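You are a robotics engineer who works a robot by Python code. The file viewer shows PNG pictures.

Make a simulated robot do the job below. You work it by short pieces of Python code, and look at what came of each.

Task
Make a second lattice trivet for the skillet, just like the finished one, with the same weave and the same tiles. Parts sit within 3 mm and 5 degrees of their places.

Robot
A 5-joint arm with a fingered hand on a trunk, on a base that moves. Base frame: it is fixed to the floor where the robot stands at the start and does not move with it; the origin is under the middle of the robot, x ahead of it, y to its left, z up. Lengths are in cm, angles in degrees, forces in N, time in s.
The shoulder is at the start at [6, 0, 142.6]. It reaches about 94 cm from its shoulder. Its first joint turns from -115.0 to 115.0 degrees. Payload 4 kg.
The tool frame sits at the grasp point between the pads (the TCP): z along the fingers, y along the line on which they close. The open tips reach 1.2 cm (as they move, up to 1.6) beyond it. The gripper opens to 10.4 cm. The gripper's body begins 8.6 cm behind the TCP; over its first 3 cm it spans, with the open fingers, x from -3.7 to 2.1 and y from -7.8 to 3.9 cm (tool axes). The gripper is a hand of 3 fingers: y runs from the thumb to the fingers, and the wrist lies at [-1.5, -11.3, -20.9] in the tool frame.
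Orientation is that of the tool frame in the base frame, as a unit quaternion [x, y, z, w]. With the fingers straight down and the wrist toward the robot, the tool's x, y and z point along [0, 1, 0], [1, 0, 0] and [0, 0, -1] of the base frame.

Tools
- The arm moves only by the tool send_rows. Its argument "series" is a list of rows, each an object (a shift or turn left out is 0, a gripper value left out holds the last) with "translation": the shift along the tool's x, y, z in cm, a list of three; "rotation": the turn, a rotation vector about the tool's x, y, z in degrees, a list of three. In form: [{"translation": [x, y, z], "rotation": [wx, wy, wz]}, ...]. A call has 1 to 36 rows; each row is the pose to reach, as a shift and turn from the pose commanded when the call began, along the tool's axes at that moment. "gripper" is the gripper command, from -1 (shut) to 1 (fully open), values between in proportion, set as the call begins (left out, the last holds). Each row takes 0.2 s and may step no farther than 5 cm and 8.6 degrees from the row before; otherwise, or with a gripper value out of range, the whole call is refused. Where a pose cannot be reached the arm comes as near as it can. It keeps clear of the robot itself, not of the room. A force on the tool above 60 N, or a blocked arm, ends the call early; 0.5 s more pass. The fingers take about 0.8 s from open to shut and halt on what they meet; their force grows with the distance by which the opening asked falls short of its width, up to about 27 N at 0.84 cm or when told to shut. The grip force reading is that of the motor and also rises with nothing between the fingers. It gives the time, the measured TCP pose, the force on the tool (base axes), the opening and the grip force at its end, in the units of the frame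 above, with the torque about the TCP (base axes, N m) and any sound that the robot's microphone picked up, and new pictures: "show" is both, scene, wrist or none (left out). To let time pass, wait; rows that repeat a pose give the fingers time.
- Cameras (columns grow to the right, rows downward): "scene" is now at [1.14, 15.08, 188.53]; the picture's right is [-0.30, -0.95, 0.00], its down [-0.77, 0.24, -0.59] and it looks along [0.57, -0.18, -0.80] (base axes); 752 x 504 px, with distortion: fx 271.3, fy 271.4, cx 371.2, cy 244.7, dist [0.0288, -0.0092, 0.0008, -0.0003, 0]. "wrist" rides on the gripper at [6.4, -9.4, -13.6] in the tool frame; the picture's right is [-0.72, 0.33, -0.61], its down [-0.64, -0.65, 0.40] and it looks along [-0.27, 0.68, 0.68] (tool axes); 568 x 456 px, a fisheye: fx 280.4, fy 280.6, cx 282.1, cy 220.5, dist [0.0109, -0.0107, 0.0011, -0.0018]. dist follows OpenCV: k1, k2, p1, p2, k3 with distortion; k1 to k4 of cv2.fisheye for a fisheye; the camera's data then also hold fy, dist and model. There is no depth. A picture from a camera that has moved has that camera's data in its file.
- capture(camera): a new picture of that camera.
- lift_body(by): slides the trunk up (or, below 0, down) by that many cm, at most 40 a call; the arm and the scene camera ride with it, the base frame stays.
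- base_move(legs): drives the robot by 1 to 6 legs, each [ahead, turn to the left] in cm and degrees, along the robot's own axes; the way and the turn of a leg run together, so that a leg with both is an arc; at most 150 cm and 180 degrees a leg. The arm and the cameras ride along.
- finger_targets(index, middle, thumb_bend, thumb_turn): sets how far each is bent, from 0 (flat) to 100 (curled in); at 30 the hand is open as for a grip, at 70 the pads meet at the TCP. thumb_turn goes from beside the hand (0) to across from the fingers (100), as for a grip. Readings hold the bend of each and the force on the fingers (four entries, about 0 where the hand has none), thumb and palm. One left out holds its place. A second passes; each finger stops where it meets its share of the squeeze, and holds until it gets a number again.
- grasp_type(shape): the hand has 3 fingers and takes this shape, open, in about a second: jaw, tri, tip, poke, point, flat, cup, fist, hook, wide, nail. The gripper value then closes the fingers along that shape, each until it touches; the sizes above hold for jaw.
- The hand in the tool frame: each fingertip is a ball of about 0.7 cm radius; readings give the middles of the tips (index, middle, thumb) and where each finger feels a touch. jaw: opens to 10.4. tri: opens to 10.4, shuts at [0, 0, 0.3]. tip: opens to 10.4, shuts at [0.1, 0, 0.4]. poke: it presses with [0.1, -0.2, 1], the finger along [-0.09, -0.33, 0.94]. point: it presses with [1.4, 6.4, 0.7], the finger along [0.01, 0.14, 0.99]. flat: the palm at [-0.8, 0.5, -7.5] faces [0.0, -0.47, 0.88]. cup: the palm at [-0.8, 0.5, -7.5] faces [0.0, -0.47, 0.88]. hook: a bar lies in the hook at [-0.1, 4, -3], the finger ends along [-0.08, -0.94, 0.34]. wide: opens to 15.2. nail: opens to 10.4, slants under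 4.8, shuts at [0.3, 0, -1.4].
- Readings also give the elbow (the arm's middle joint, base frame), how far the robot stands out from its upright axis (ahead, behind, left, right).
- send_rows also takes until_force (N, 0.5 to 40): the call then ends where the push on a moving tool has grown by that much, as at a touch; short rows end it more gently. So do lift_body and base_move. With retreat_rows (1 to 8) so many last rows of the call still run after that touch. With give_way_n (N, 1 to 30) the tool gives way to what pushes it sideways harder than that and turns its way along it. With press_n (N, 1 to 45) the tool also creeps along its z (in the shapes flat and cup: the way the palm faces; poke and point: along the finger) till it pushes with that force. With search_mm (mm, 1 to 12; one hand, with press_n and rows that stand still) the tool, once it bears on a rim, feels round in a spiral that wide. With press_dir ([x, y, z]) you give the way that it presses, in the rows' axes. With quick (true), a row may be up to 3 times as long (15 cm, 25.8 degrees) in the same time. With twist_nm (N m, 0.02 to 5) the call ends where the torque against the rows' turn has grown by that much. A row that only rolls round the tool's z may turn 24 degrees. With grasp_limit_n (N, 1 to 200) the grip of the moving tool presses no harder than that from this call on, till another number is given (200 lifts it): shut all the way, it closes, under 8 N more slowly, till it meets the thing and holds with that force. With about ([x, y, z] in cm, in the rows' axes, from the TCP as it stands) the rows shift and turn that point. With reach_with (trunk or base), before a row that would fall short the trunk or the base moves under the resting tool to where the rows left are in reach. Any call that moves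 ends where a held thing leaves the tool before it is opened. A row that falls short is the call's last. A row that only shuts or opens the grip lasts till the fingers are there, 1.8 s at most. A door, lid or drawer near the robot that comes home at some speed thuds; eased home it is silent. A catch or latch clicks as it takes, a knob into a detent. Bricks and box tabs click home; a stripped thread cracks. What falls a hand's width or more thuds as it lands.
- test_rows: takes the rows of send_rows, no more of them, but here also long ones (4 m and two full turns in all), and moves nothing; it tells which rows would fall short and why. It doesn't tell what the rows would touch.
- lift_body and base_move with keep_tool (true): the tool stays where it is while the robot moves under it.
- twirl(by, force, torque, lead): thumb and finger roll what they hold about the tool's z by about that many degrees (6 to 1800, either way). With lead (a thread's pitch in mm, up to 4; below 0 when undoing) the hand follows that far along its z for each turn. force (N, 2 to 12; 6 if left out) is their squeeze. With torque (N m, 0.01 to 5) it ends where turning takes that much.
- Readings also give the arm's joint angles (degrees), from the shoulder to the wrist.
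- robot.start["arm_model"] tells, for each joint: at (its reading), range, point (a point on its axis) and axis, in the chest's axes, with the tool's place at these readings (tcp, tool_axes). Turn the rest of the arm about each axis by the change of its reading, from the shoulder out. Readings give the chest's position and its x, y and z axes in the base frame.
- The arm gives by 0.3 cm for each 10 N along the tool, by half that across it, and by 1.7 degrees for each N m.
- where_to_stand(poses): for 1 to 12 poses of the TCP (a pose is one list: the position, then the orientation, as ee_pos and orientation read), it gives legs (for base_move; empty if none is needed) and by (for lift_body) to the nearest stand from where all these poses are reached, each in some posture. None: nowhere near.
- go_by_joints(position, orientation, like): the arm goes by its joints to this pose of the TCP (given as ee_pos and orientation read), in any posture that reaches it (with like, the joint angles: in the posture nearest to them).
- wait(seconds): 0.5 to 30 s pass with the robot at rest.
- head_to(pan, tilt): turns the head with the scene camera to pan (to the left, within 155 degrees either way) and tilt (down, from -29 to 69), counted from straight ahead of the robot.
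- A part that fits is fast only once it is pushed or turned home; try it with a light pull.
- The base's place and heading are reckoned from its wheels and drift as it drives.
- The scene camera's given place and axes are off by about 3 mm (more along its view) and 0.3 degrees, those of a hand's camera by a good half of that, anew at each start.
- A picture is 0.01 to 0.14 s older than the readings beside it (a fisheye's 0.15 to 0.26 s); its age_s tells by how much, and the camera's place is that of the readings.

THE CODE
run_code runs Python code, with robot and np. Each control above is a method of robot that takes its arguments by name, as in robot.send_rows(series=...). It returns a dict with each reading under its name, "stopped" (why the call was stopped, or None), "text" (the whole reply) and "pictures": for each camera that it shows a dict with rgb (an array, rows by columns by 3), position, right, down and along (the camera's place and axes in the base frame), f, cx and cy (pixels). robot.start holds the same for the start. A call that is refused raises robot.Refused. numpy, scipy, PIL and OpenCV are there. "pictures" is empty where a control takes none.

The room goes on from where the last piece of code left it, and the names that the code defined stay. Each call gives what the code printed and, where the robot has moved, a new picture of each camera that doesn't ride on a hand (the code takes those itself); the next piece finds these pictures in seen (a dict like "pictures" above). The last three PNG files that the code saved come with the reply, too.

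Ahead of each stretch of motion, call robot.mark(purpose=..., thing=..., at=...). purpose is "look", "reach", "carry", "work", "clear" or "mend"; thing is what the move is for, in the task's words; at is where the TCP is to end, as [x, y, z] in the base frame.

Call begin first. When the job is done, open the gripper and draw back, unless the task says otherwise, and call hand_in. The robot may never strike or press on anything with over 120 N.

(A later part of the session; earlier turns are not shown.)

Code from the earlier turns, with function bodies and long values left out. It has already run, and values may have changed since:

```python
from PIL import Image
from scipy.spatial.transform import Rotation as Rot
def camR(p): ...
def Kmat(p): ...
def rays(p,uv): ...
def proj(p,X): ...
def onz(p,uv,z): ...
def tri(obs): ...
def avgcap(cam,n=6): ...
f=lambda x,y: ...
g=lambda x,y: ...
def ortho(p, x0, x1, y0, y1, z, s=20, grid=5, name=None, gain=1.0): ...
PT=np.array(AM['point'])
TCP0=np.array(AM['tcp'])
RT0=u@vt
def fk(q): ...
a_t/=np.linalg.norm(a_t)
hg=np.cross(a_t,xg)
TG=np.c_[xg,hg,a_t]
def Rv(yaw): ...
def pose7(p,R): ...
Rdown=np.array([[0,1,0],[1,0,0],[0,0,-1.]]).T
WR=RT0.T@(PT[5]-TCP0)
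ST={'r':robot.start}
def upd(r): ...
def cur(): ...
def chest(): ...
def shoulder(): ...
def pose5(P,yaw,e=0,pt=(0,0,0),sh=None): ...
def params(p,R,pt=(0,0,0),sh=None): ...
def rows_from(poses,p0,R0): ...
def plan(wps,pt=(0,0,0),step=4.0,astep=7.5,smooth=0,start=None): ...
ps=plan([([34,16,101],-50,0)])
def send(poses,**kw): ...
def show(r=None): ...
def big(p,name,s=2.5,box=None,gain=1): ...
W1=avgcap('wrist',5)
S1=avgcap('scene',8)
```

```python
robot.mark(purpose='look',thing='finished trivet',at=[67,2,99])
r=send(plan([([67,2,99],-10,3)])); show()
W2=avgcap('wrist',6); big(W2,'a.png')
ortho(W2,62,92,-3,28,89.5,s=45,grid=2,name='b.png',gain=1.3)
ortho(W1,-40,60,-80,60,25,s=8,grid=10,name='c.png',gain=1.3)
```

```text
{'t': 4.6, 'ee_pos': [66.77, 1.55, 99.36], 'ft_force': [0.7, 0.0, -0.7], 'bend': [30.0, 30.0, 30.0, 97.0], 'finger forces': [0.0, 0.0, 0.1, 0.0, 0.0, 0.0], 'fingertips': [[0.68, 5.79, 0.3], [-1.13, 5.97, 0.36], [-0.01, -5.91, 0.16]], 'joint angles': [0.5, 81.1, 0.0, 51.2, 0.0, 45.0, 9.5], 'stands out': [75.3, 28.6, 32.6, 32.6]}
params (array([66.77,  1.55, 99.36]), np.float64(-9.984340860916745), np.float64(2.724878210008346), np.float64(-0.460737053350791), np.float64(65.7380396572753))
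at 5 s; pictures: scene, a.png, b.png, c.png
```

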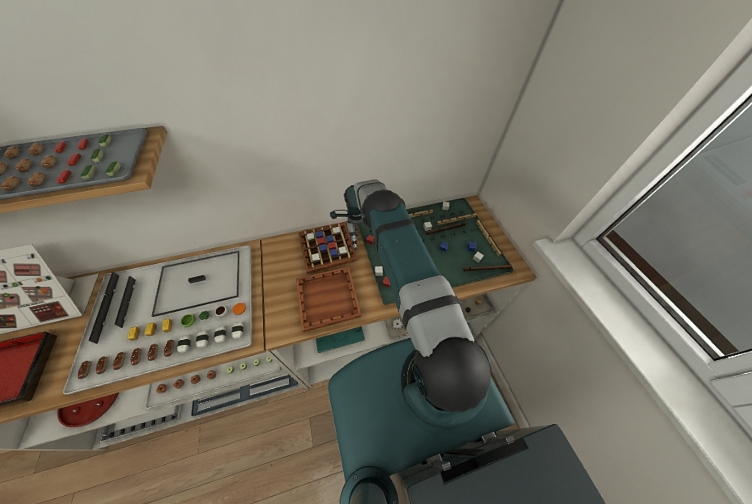

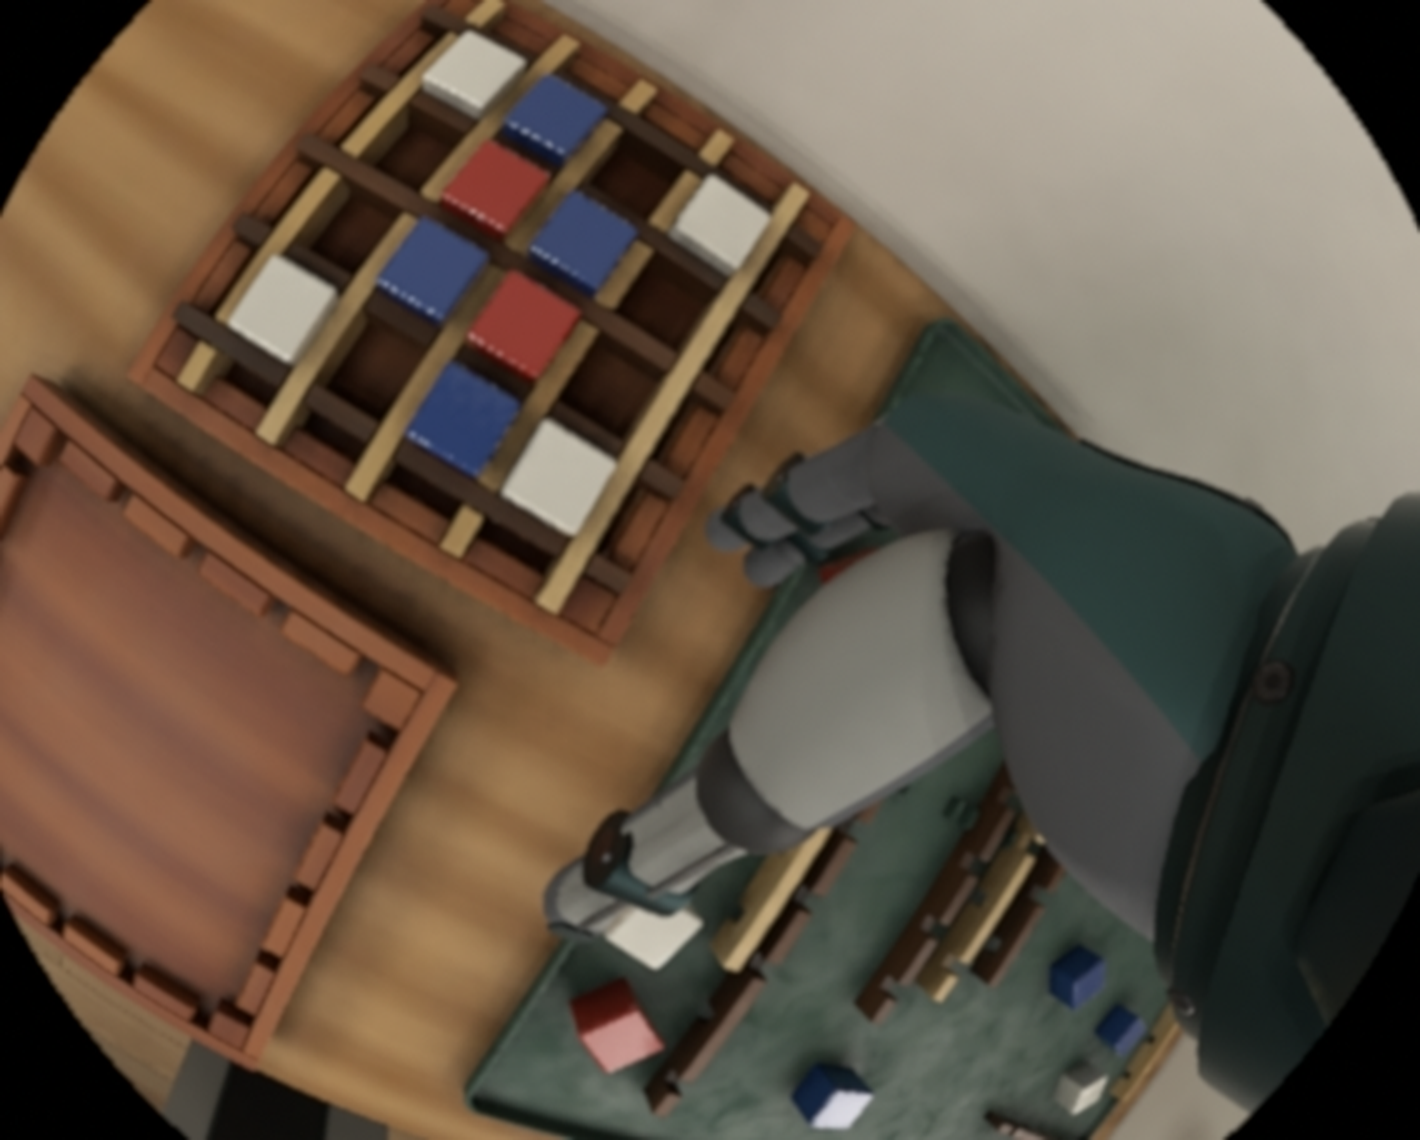

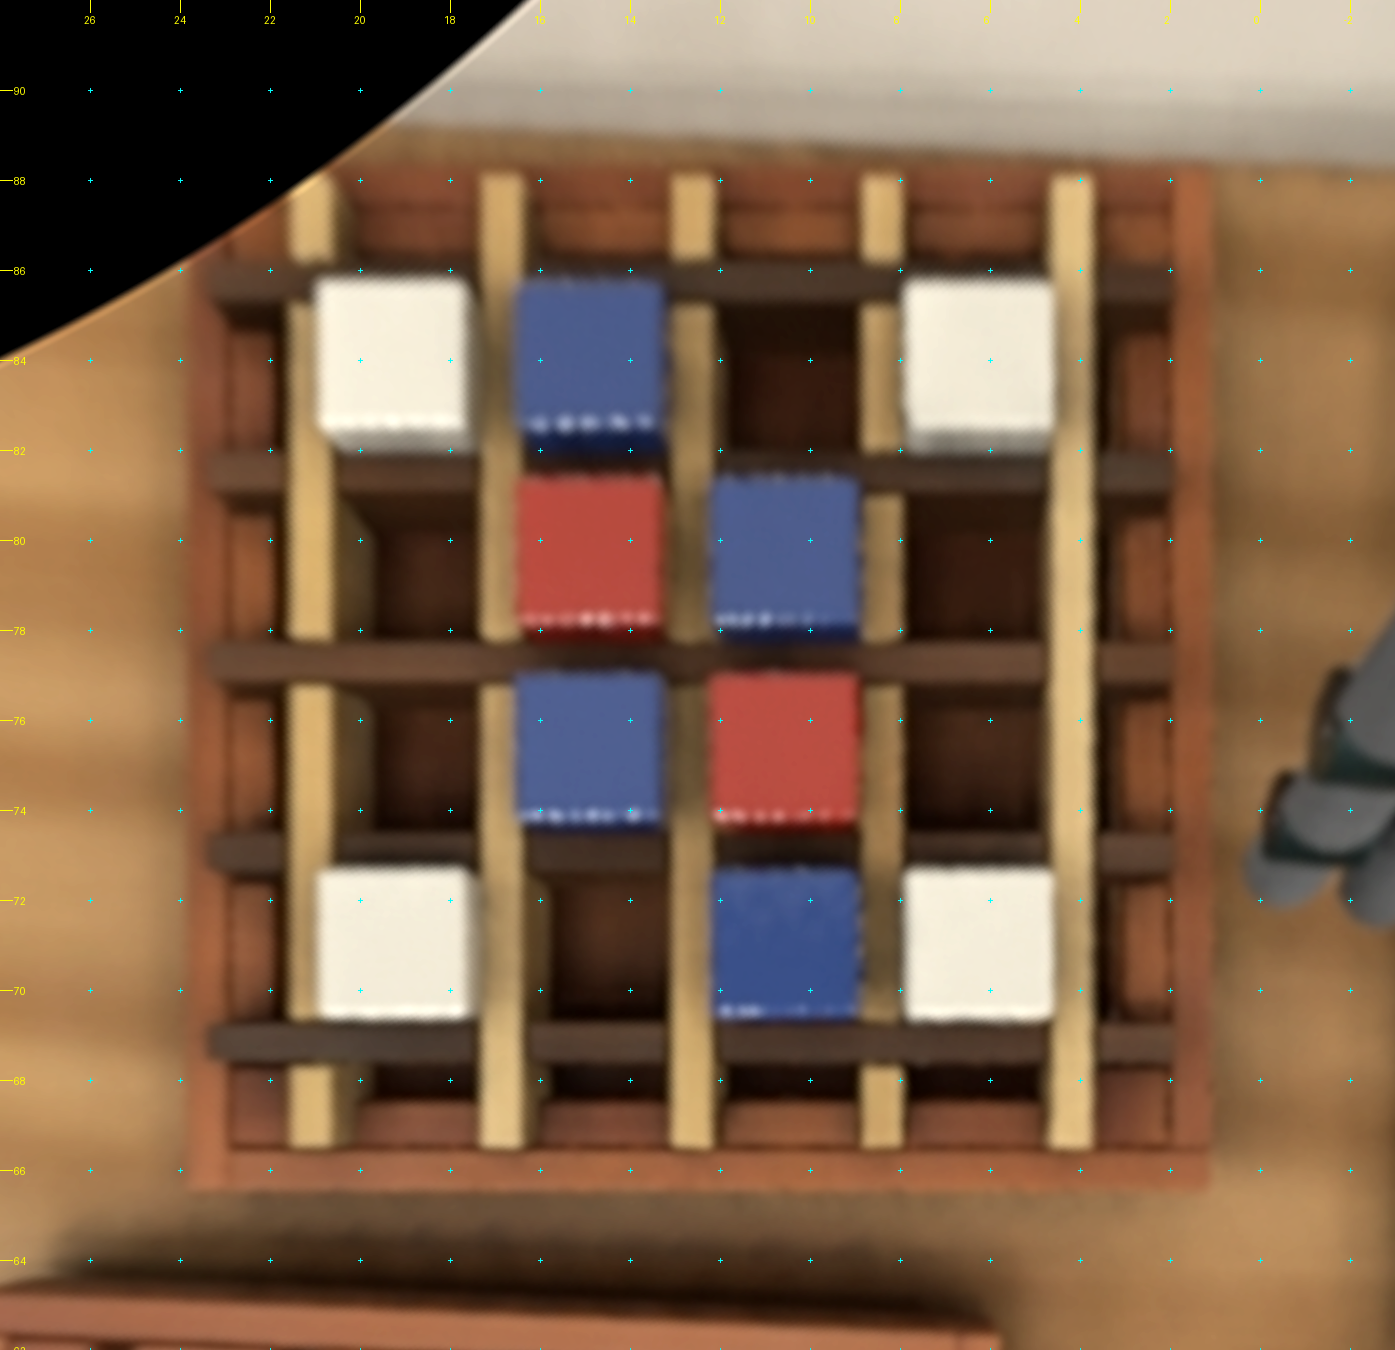

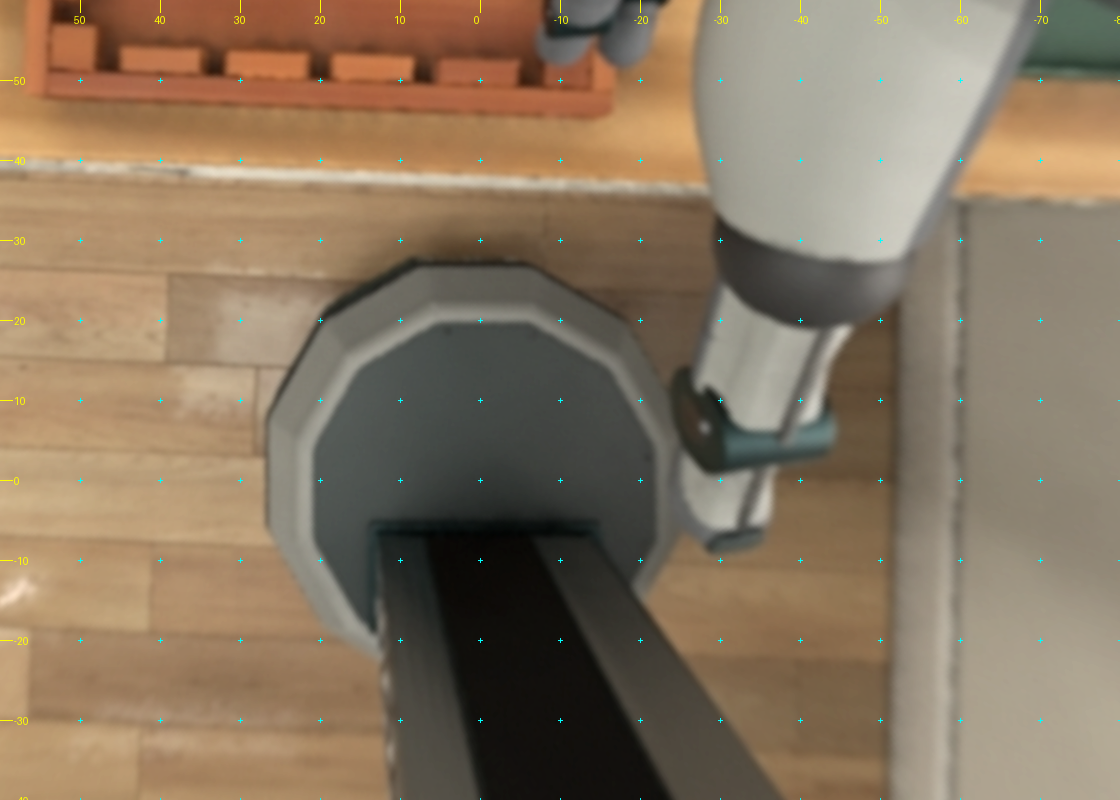

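```python
FT=[(robot.start['bend'],robot.start['fingertips'])]
def fing(**kw):
    r=upd(robot.finger_targets(**kw)); FT.append((r['bend'],r['fingertips']))
    print(kw,r['bend'],r['fingertips'],r['finger forces'],r['grip_width'],r['grasp_force']); print(' G:',(np.array(r['fingertips'])@TG).round(2).tolist()); return r
robot.mark(purpose='reach',thing='first dark slat (shape the fingers for a level pinch)',at=list(cur()[0]))
r=fing(index=70,middle=70,thumb_bend=45)
print(r['text'])
W3=avgcap('wrist',4); big(W3,'a.png',4,(180,120,480,400),1.3)
```

```text
{'index': 70, 'middle': 70, 'thumb_bend': 45} [68.0, 62.0, 48.0, 98.0] [[0.61, 0.88, 0.48], [-1.16, 1.59, 0.6], [0.27, -3.98, 0.36]] [0.1, 0.1, 0.1, 0.0, 0.1, 0.0] 3.45 0.1
 G: [[0.61, 0.41, 0.91], [-1.16, 0.91, 1.44], [0.27, -3.4, -2.11]]
t: 5.9
ee_pos: [66.62, 1.5, 99.34]
orientation: [0.732, 0.614, -0.185, -0.228]
ft_force: [0.0, -0.2, -0.5]
mean force: [-0.19, 0.0, -0.02]
ft_torque: [0.01, -0.01, -0.01]
grip_width: 3.45
grasp_force: 0.1
shape: fingers
bend: [68.0, 62.0, 48.0, 98.0]
finger forces: [0.1, 0.1, 0.1, 0.0, 0.1, 0.0]
fingertips: [[0.61, 0.88, 0.48], [-1.16, 1.59, 0.6], [0.27, -3.98, 0.36]]
joint angles: [0.5, 80.8, 0.0, 51.8, 0.0, 44.5, 9.5]
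elbow: [40.04, -0.48, 144.43]
trunk travel left (down, up): [-93.9, 5.1]
robot x, y, heading: [-0.06, -0.18, -0.0]
stands out: [75.0, 28.6, 32.6, 32.6]
chest position: [0.08, 0.02, 142.57]
chest axes: [[1.0, 0.0, -0.0001], [0.0, 1.0, -0.0001], [0.0001, 0.0001, 1.0]]
head pan, tilt: [-17.4, 53.5]
at 6 s; pictures: scene, a.png
```

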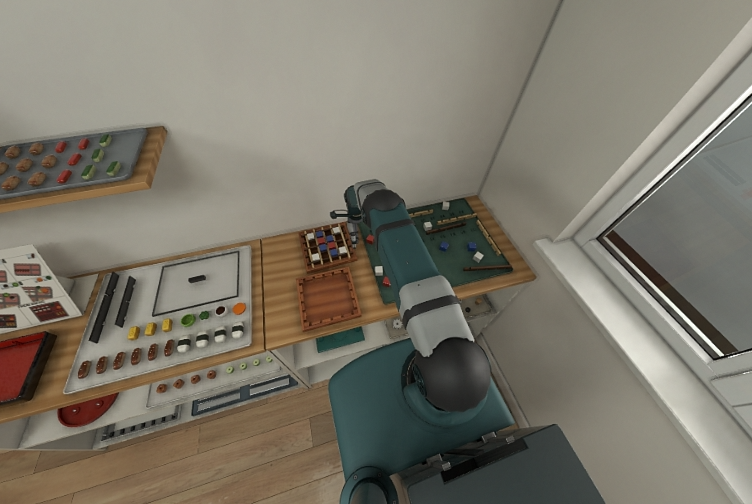

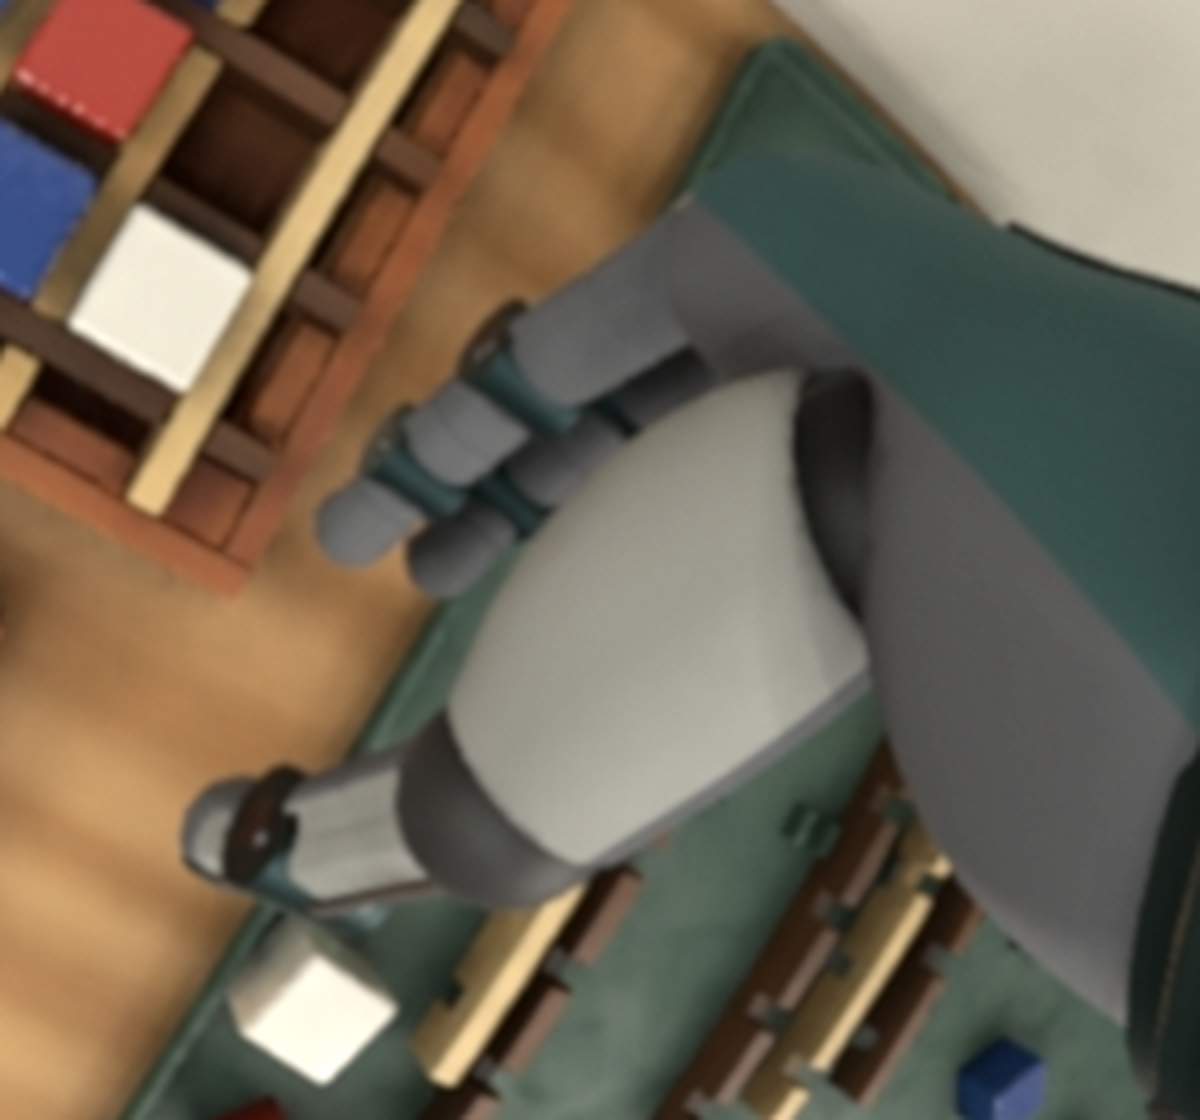

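```python
r=fing(index=85,middle=85,thumb_bend=48)
W3=avgcap('wrist',4); big(W3,'a.png',4,(180,120,480,400),1.3)
S3=avgcap('scene',8); big(S3,'b.png',12,(320,180,400,270),1.3)
```

```text
{'index': 85, 'middle': 85, 'thumb_bend': 48} [78.0, 82.0, 55.0, 98.0] [[0.4, -1.01, -1.01], [-1.02, -1.31, -1.96], [0.33, -3.71, 0.36]] [0.1, 0.0, 0.0, 0.0, 0.0, 0.0] 1.51 0.1
 G: [[0.4, -0.2, -1.41], [-1.02, 0.13, -2.35], [0.33, -3.18, -1.95]]
at 7 s; pictures: scene, a.png, b.png
```

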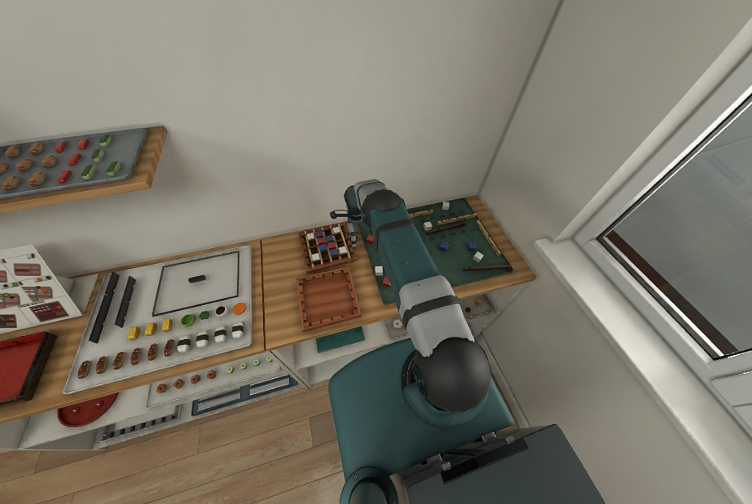

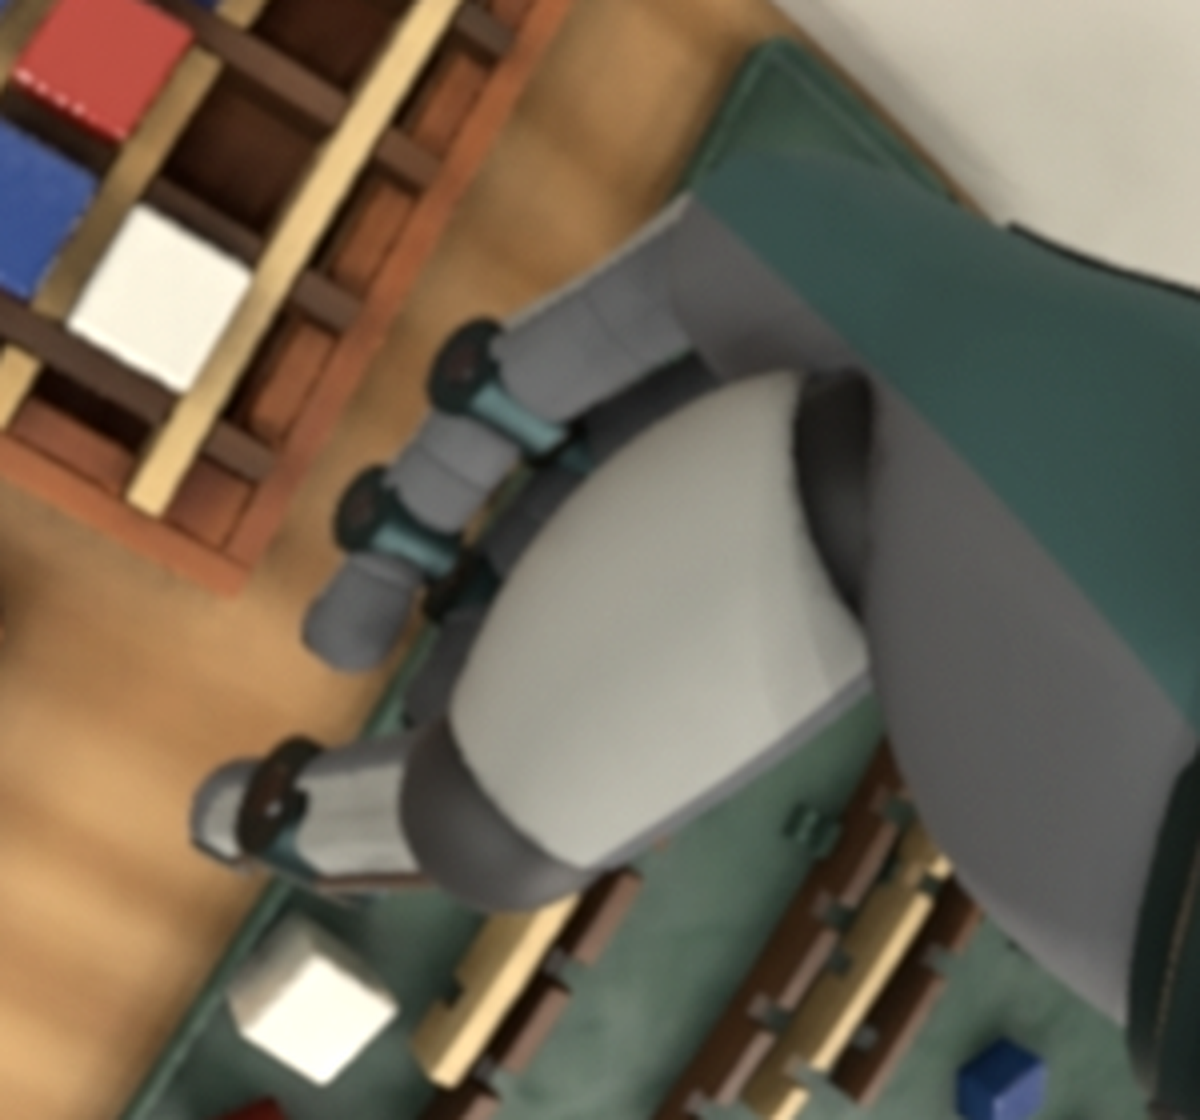

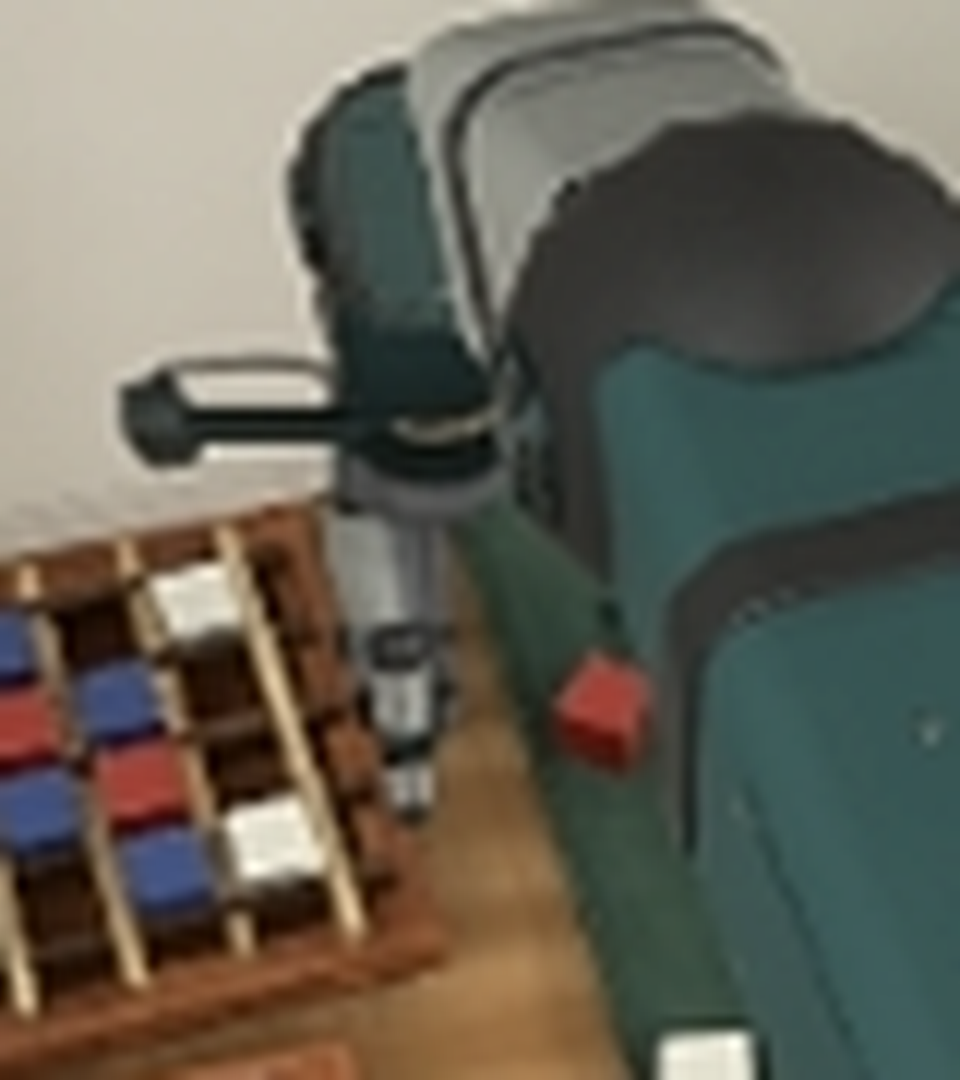

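```python
p,R=cur()
def to_tool(pic,p,R):
    q=dict(pic); q['position']=R.T@(pic['position']-p)
    for k in ['right','down','along']: q[k]=R.T@pic[k]
    return q
WT=to_tool(W3,p,R); print({k:WT[k].round(3) for k in ['position','right','down','along']})
def onx(uv,x):
    d=rays(WT,uv)[0]; o=WT['position']; return o+d*(x-o[0])/d[0]
c=lambda x,y:(180+x/4-.375,120+y/4-.375)
print('tips proj (4x crop)',(proj(WT,ST['r']['fingertips'])-[180,120]+.375)*4)
for n,uv in [('PIP85',c(462,370)),('DIP85',c(365,510)),('PIP70',c(488,347)),('DIP70',c(385,440)),('thumbIP',c(270,808))]:
    for x in [1.2,1.5,1.8]:
        P=onx(uv,x); print(n,x,P,'G',P@TG)
```

```text
{'position': array([  6.62,  -9.36, -13.79]), 'right': array([-0.72,  0.33, -0.62]), 'down': array([-0.64, -0.65,  0.41]), 'along': array([-0.27,  0.69,  0.68])}
tips proj (4x crop) [[362.73 662.13]
 [467.31 718.34]
 [244.44 832.32]]
PIP85 1.2 [ 1.2   4.52 -1.58] G [1.2  4.56 1.46]
PIP85 1.5 [ 1.5   3.76 -2.25] G [1.5  4.36 0.46]
PIP85 1.8 [ 1.8   2.99 -2.93] G [ 1.8   4.15 -0.54]
DIP85 1.2 [ 1.2   1.7  -0.45] G [1.2  1.62 0.67]
DIP85 1.5 [ 1.5   1.08 -1.18] G [ 1.5   1.58 -0.29]
DIP85 1.8 [ 1.8   0.47 -1.92] G [ 1.8   1.53 -1.25]
PIP70 1.2 [ 1.2   4.75 -2.16] G [1.2  5.1  1.14]
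PIP70 1.5 [ 1.5   3.97 -2.8 ] G [1.5  4.86 0.15]
PIP70 1.8 [ 1.8   3.19 -3.44] G [ 1.8   4.62 -0.83]
DIP70 1.2 [1.2  3.74 0.17] G [1.2  2.88 2.39]
DIP70 1.5 [ 1.5   3.01 -0.6 ] G [1.5  2.76 1.33]
DIP70 1.8 [ 1.8   2.29 -1.37] G [1.8  2.65 0.28]
thumbIP 1.2 [ 1.2  -4.18 -1.97] G [ 1.2  -2.15 -4.09]
thumbIP 1.5 [ 1.5  -4.47 -2.63] G [ 1.5  -1.99 -4.79]
thumbIP 1.8 [ 1.8  -4.76 -3.28] G [ 1.8  -1.82 -5.48]
at 7 s; pictures: none, as the robot has not moved
```

```python
ortho(W1,38,68,2,32,88.5,s=45,grid=2,name='a.png',gain=1.3)
ortho(W2,38,68,2,32,88.5,s=45,grid=2,name='b.png',gain=1.3)
ortho(W1,62,92,-3,28,89.5,s=45,grid=2,name='c.png',gain=1.3)
print(W1['position'],W2['position'])
```

```text
[ 37.04  16.48 118.5 ] [ 67.77   7.8  115.97]
at 7 s; pictures: a.png, b.png, c.png
```

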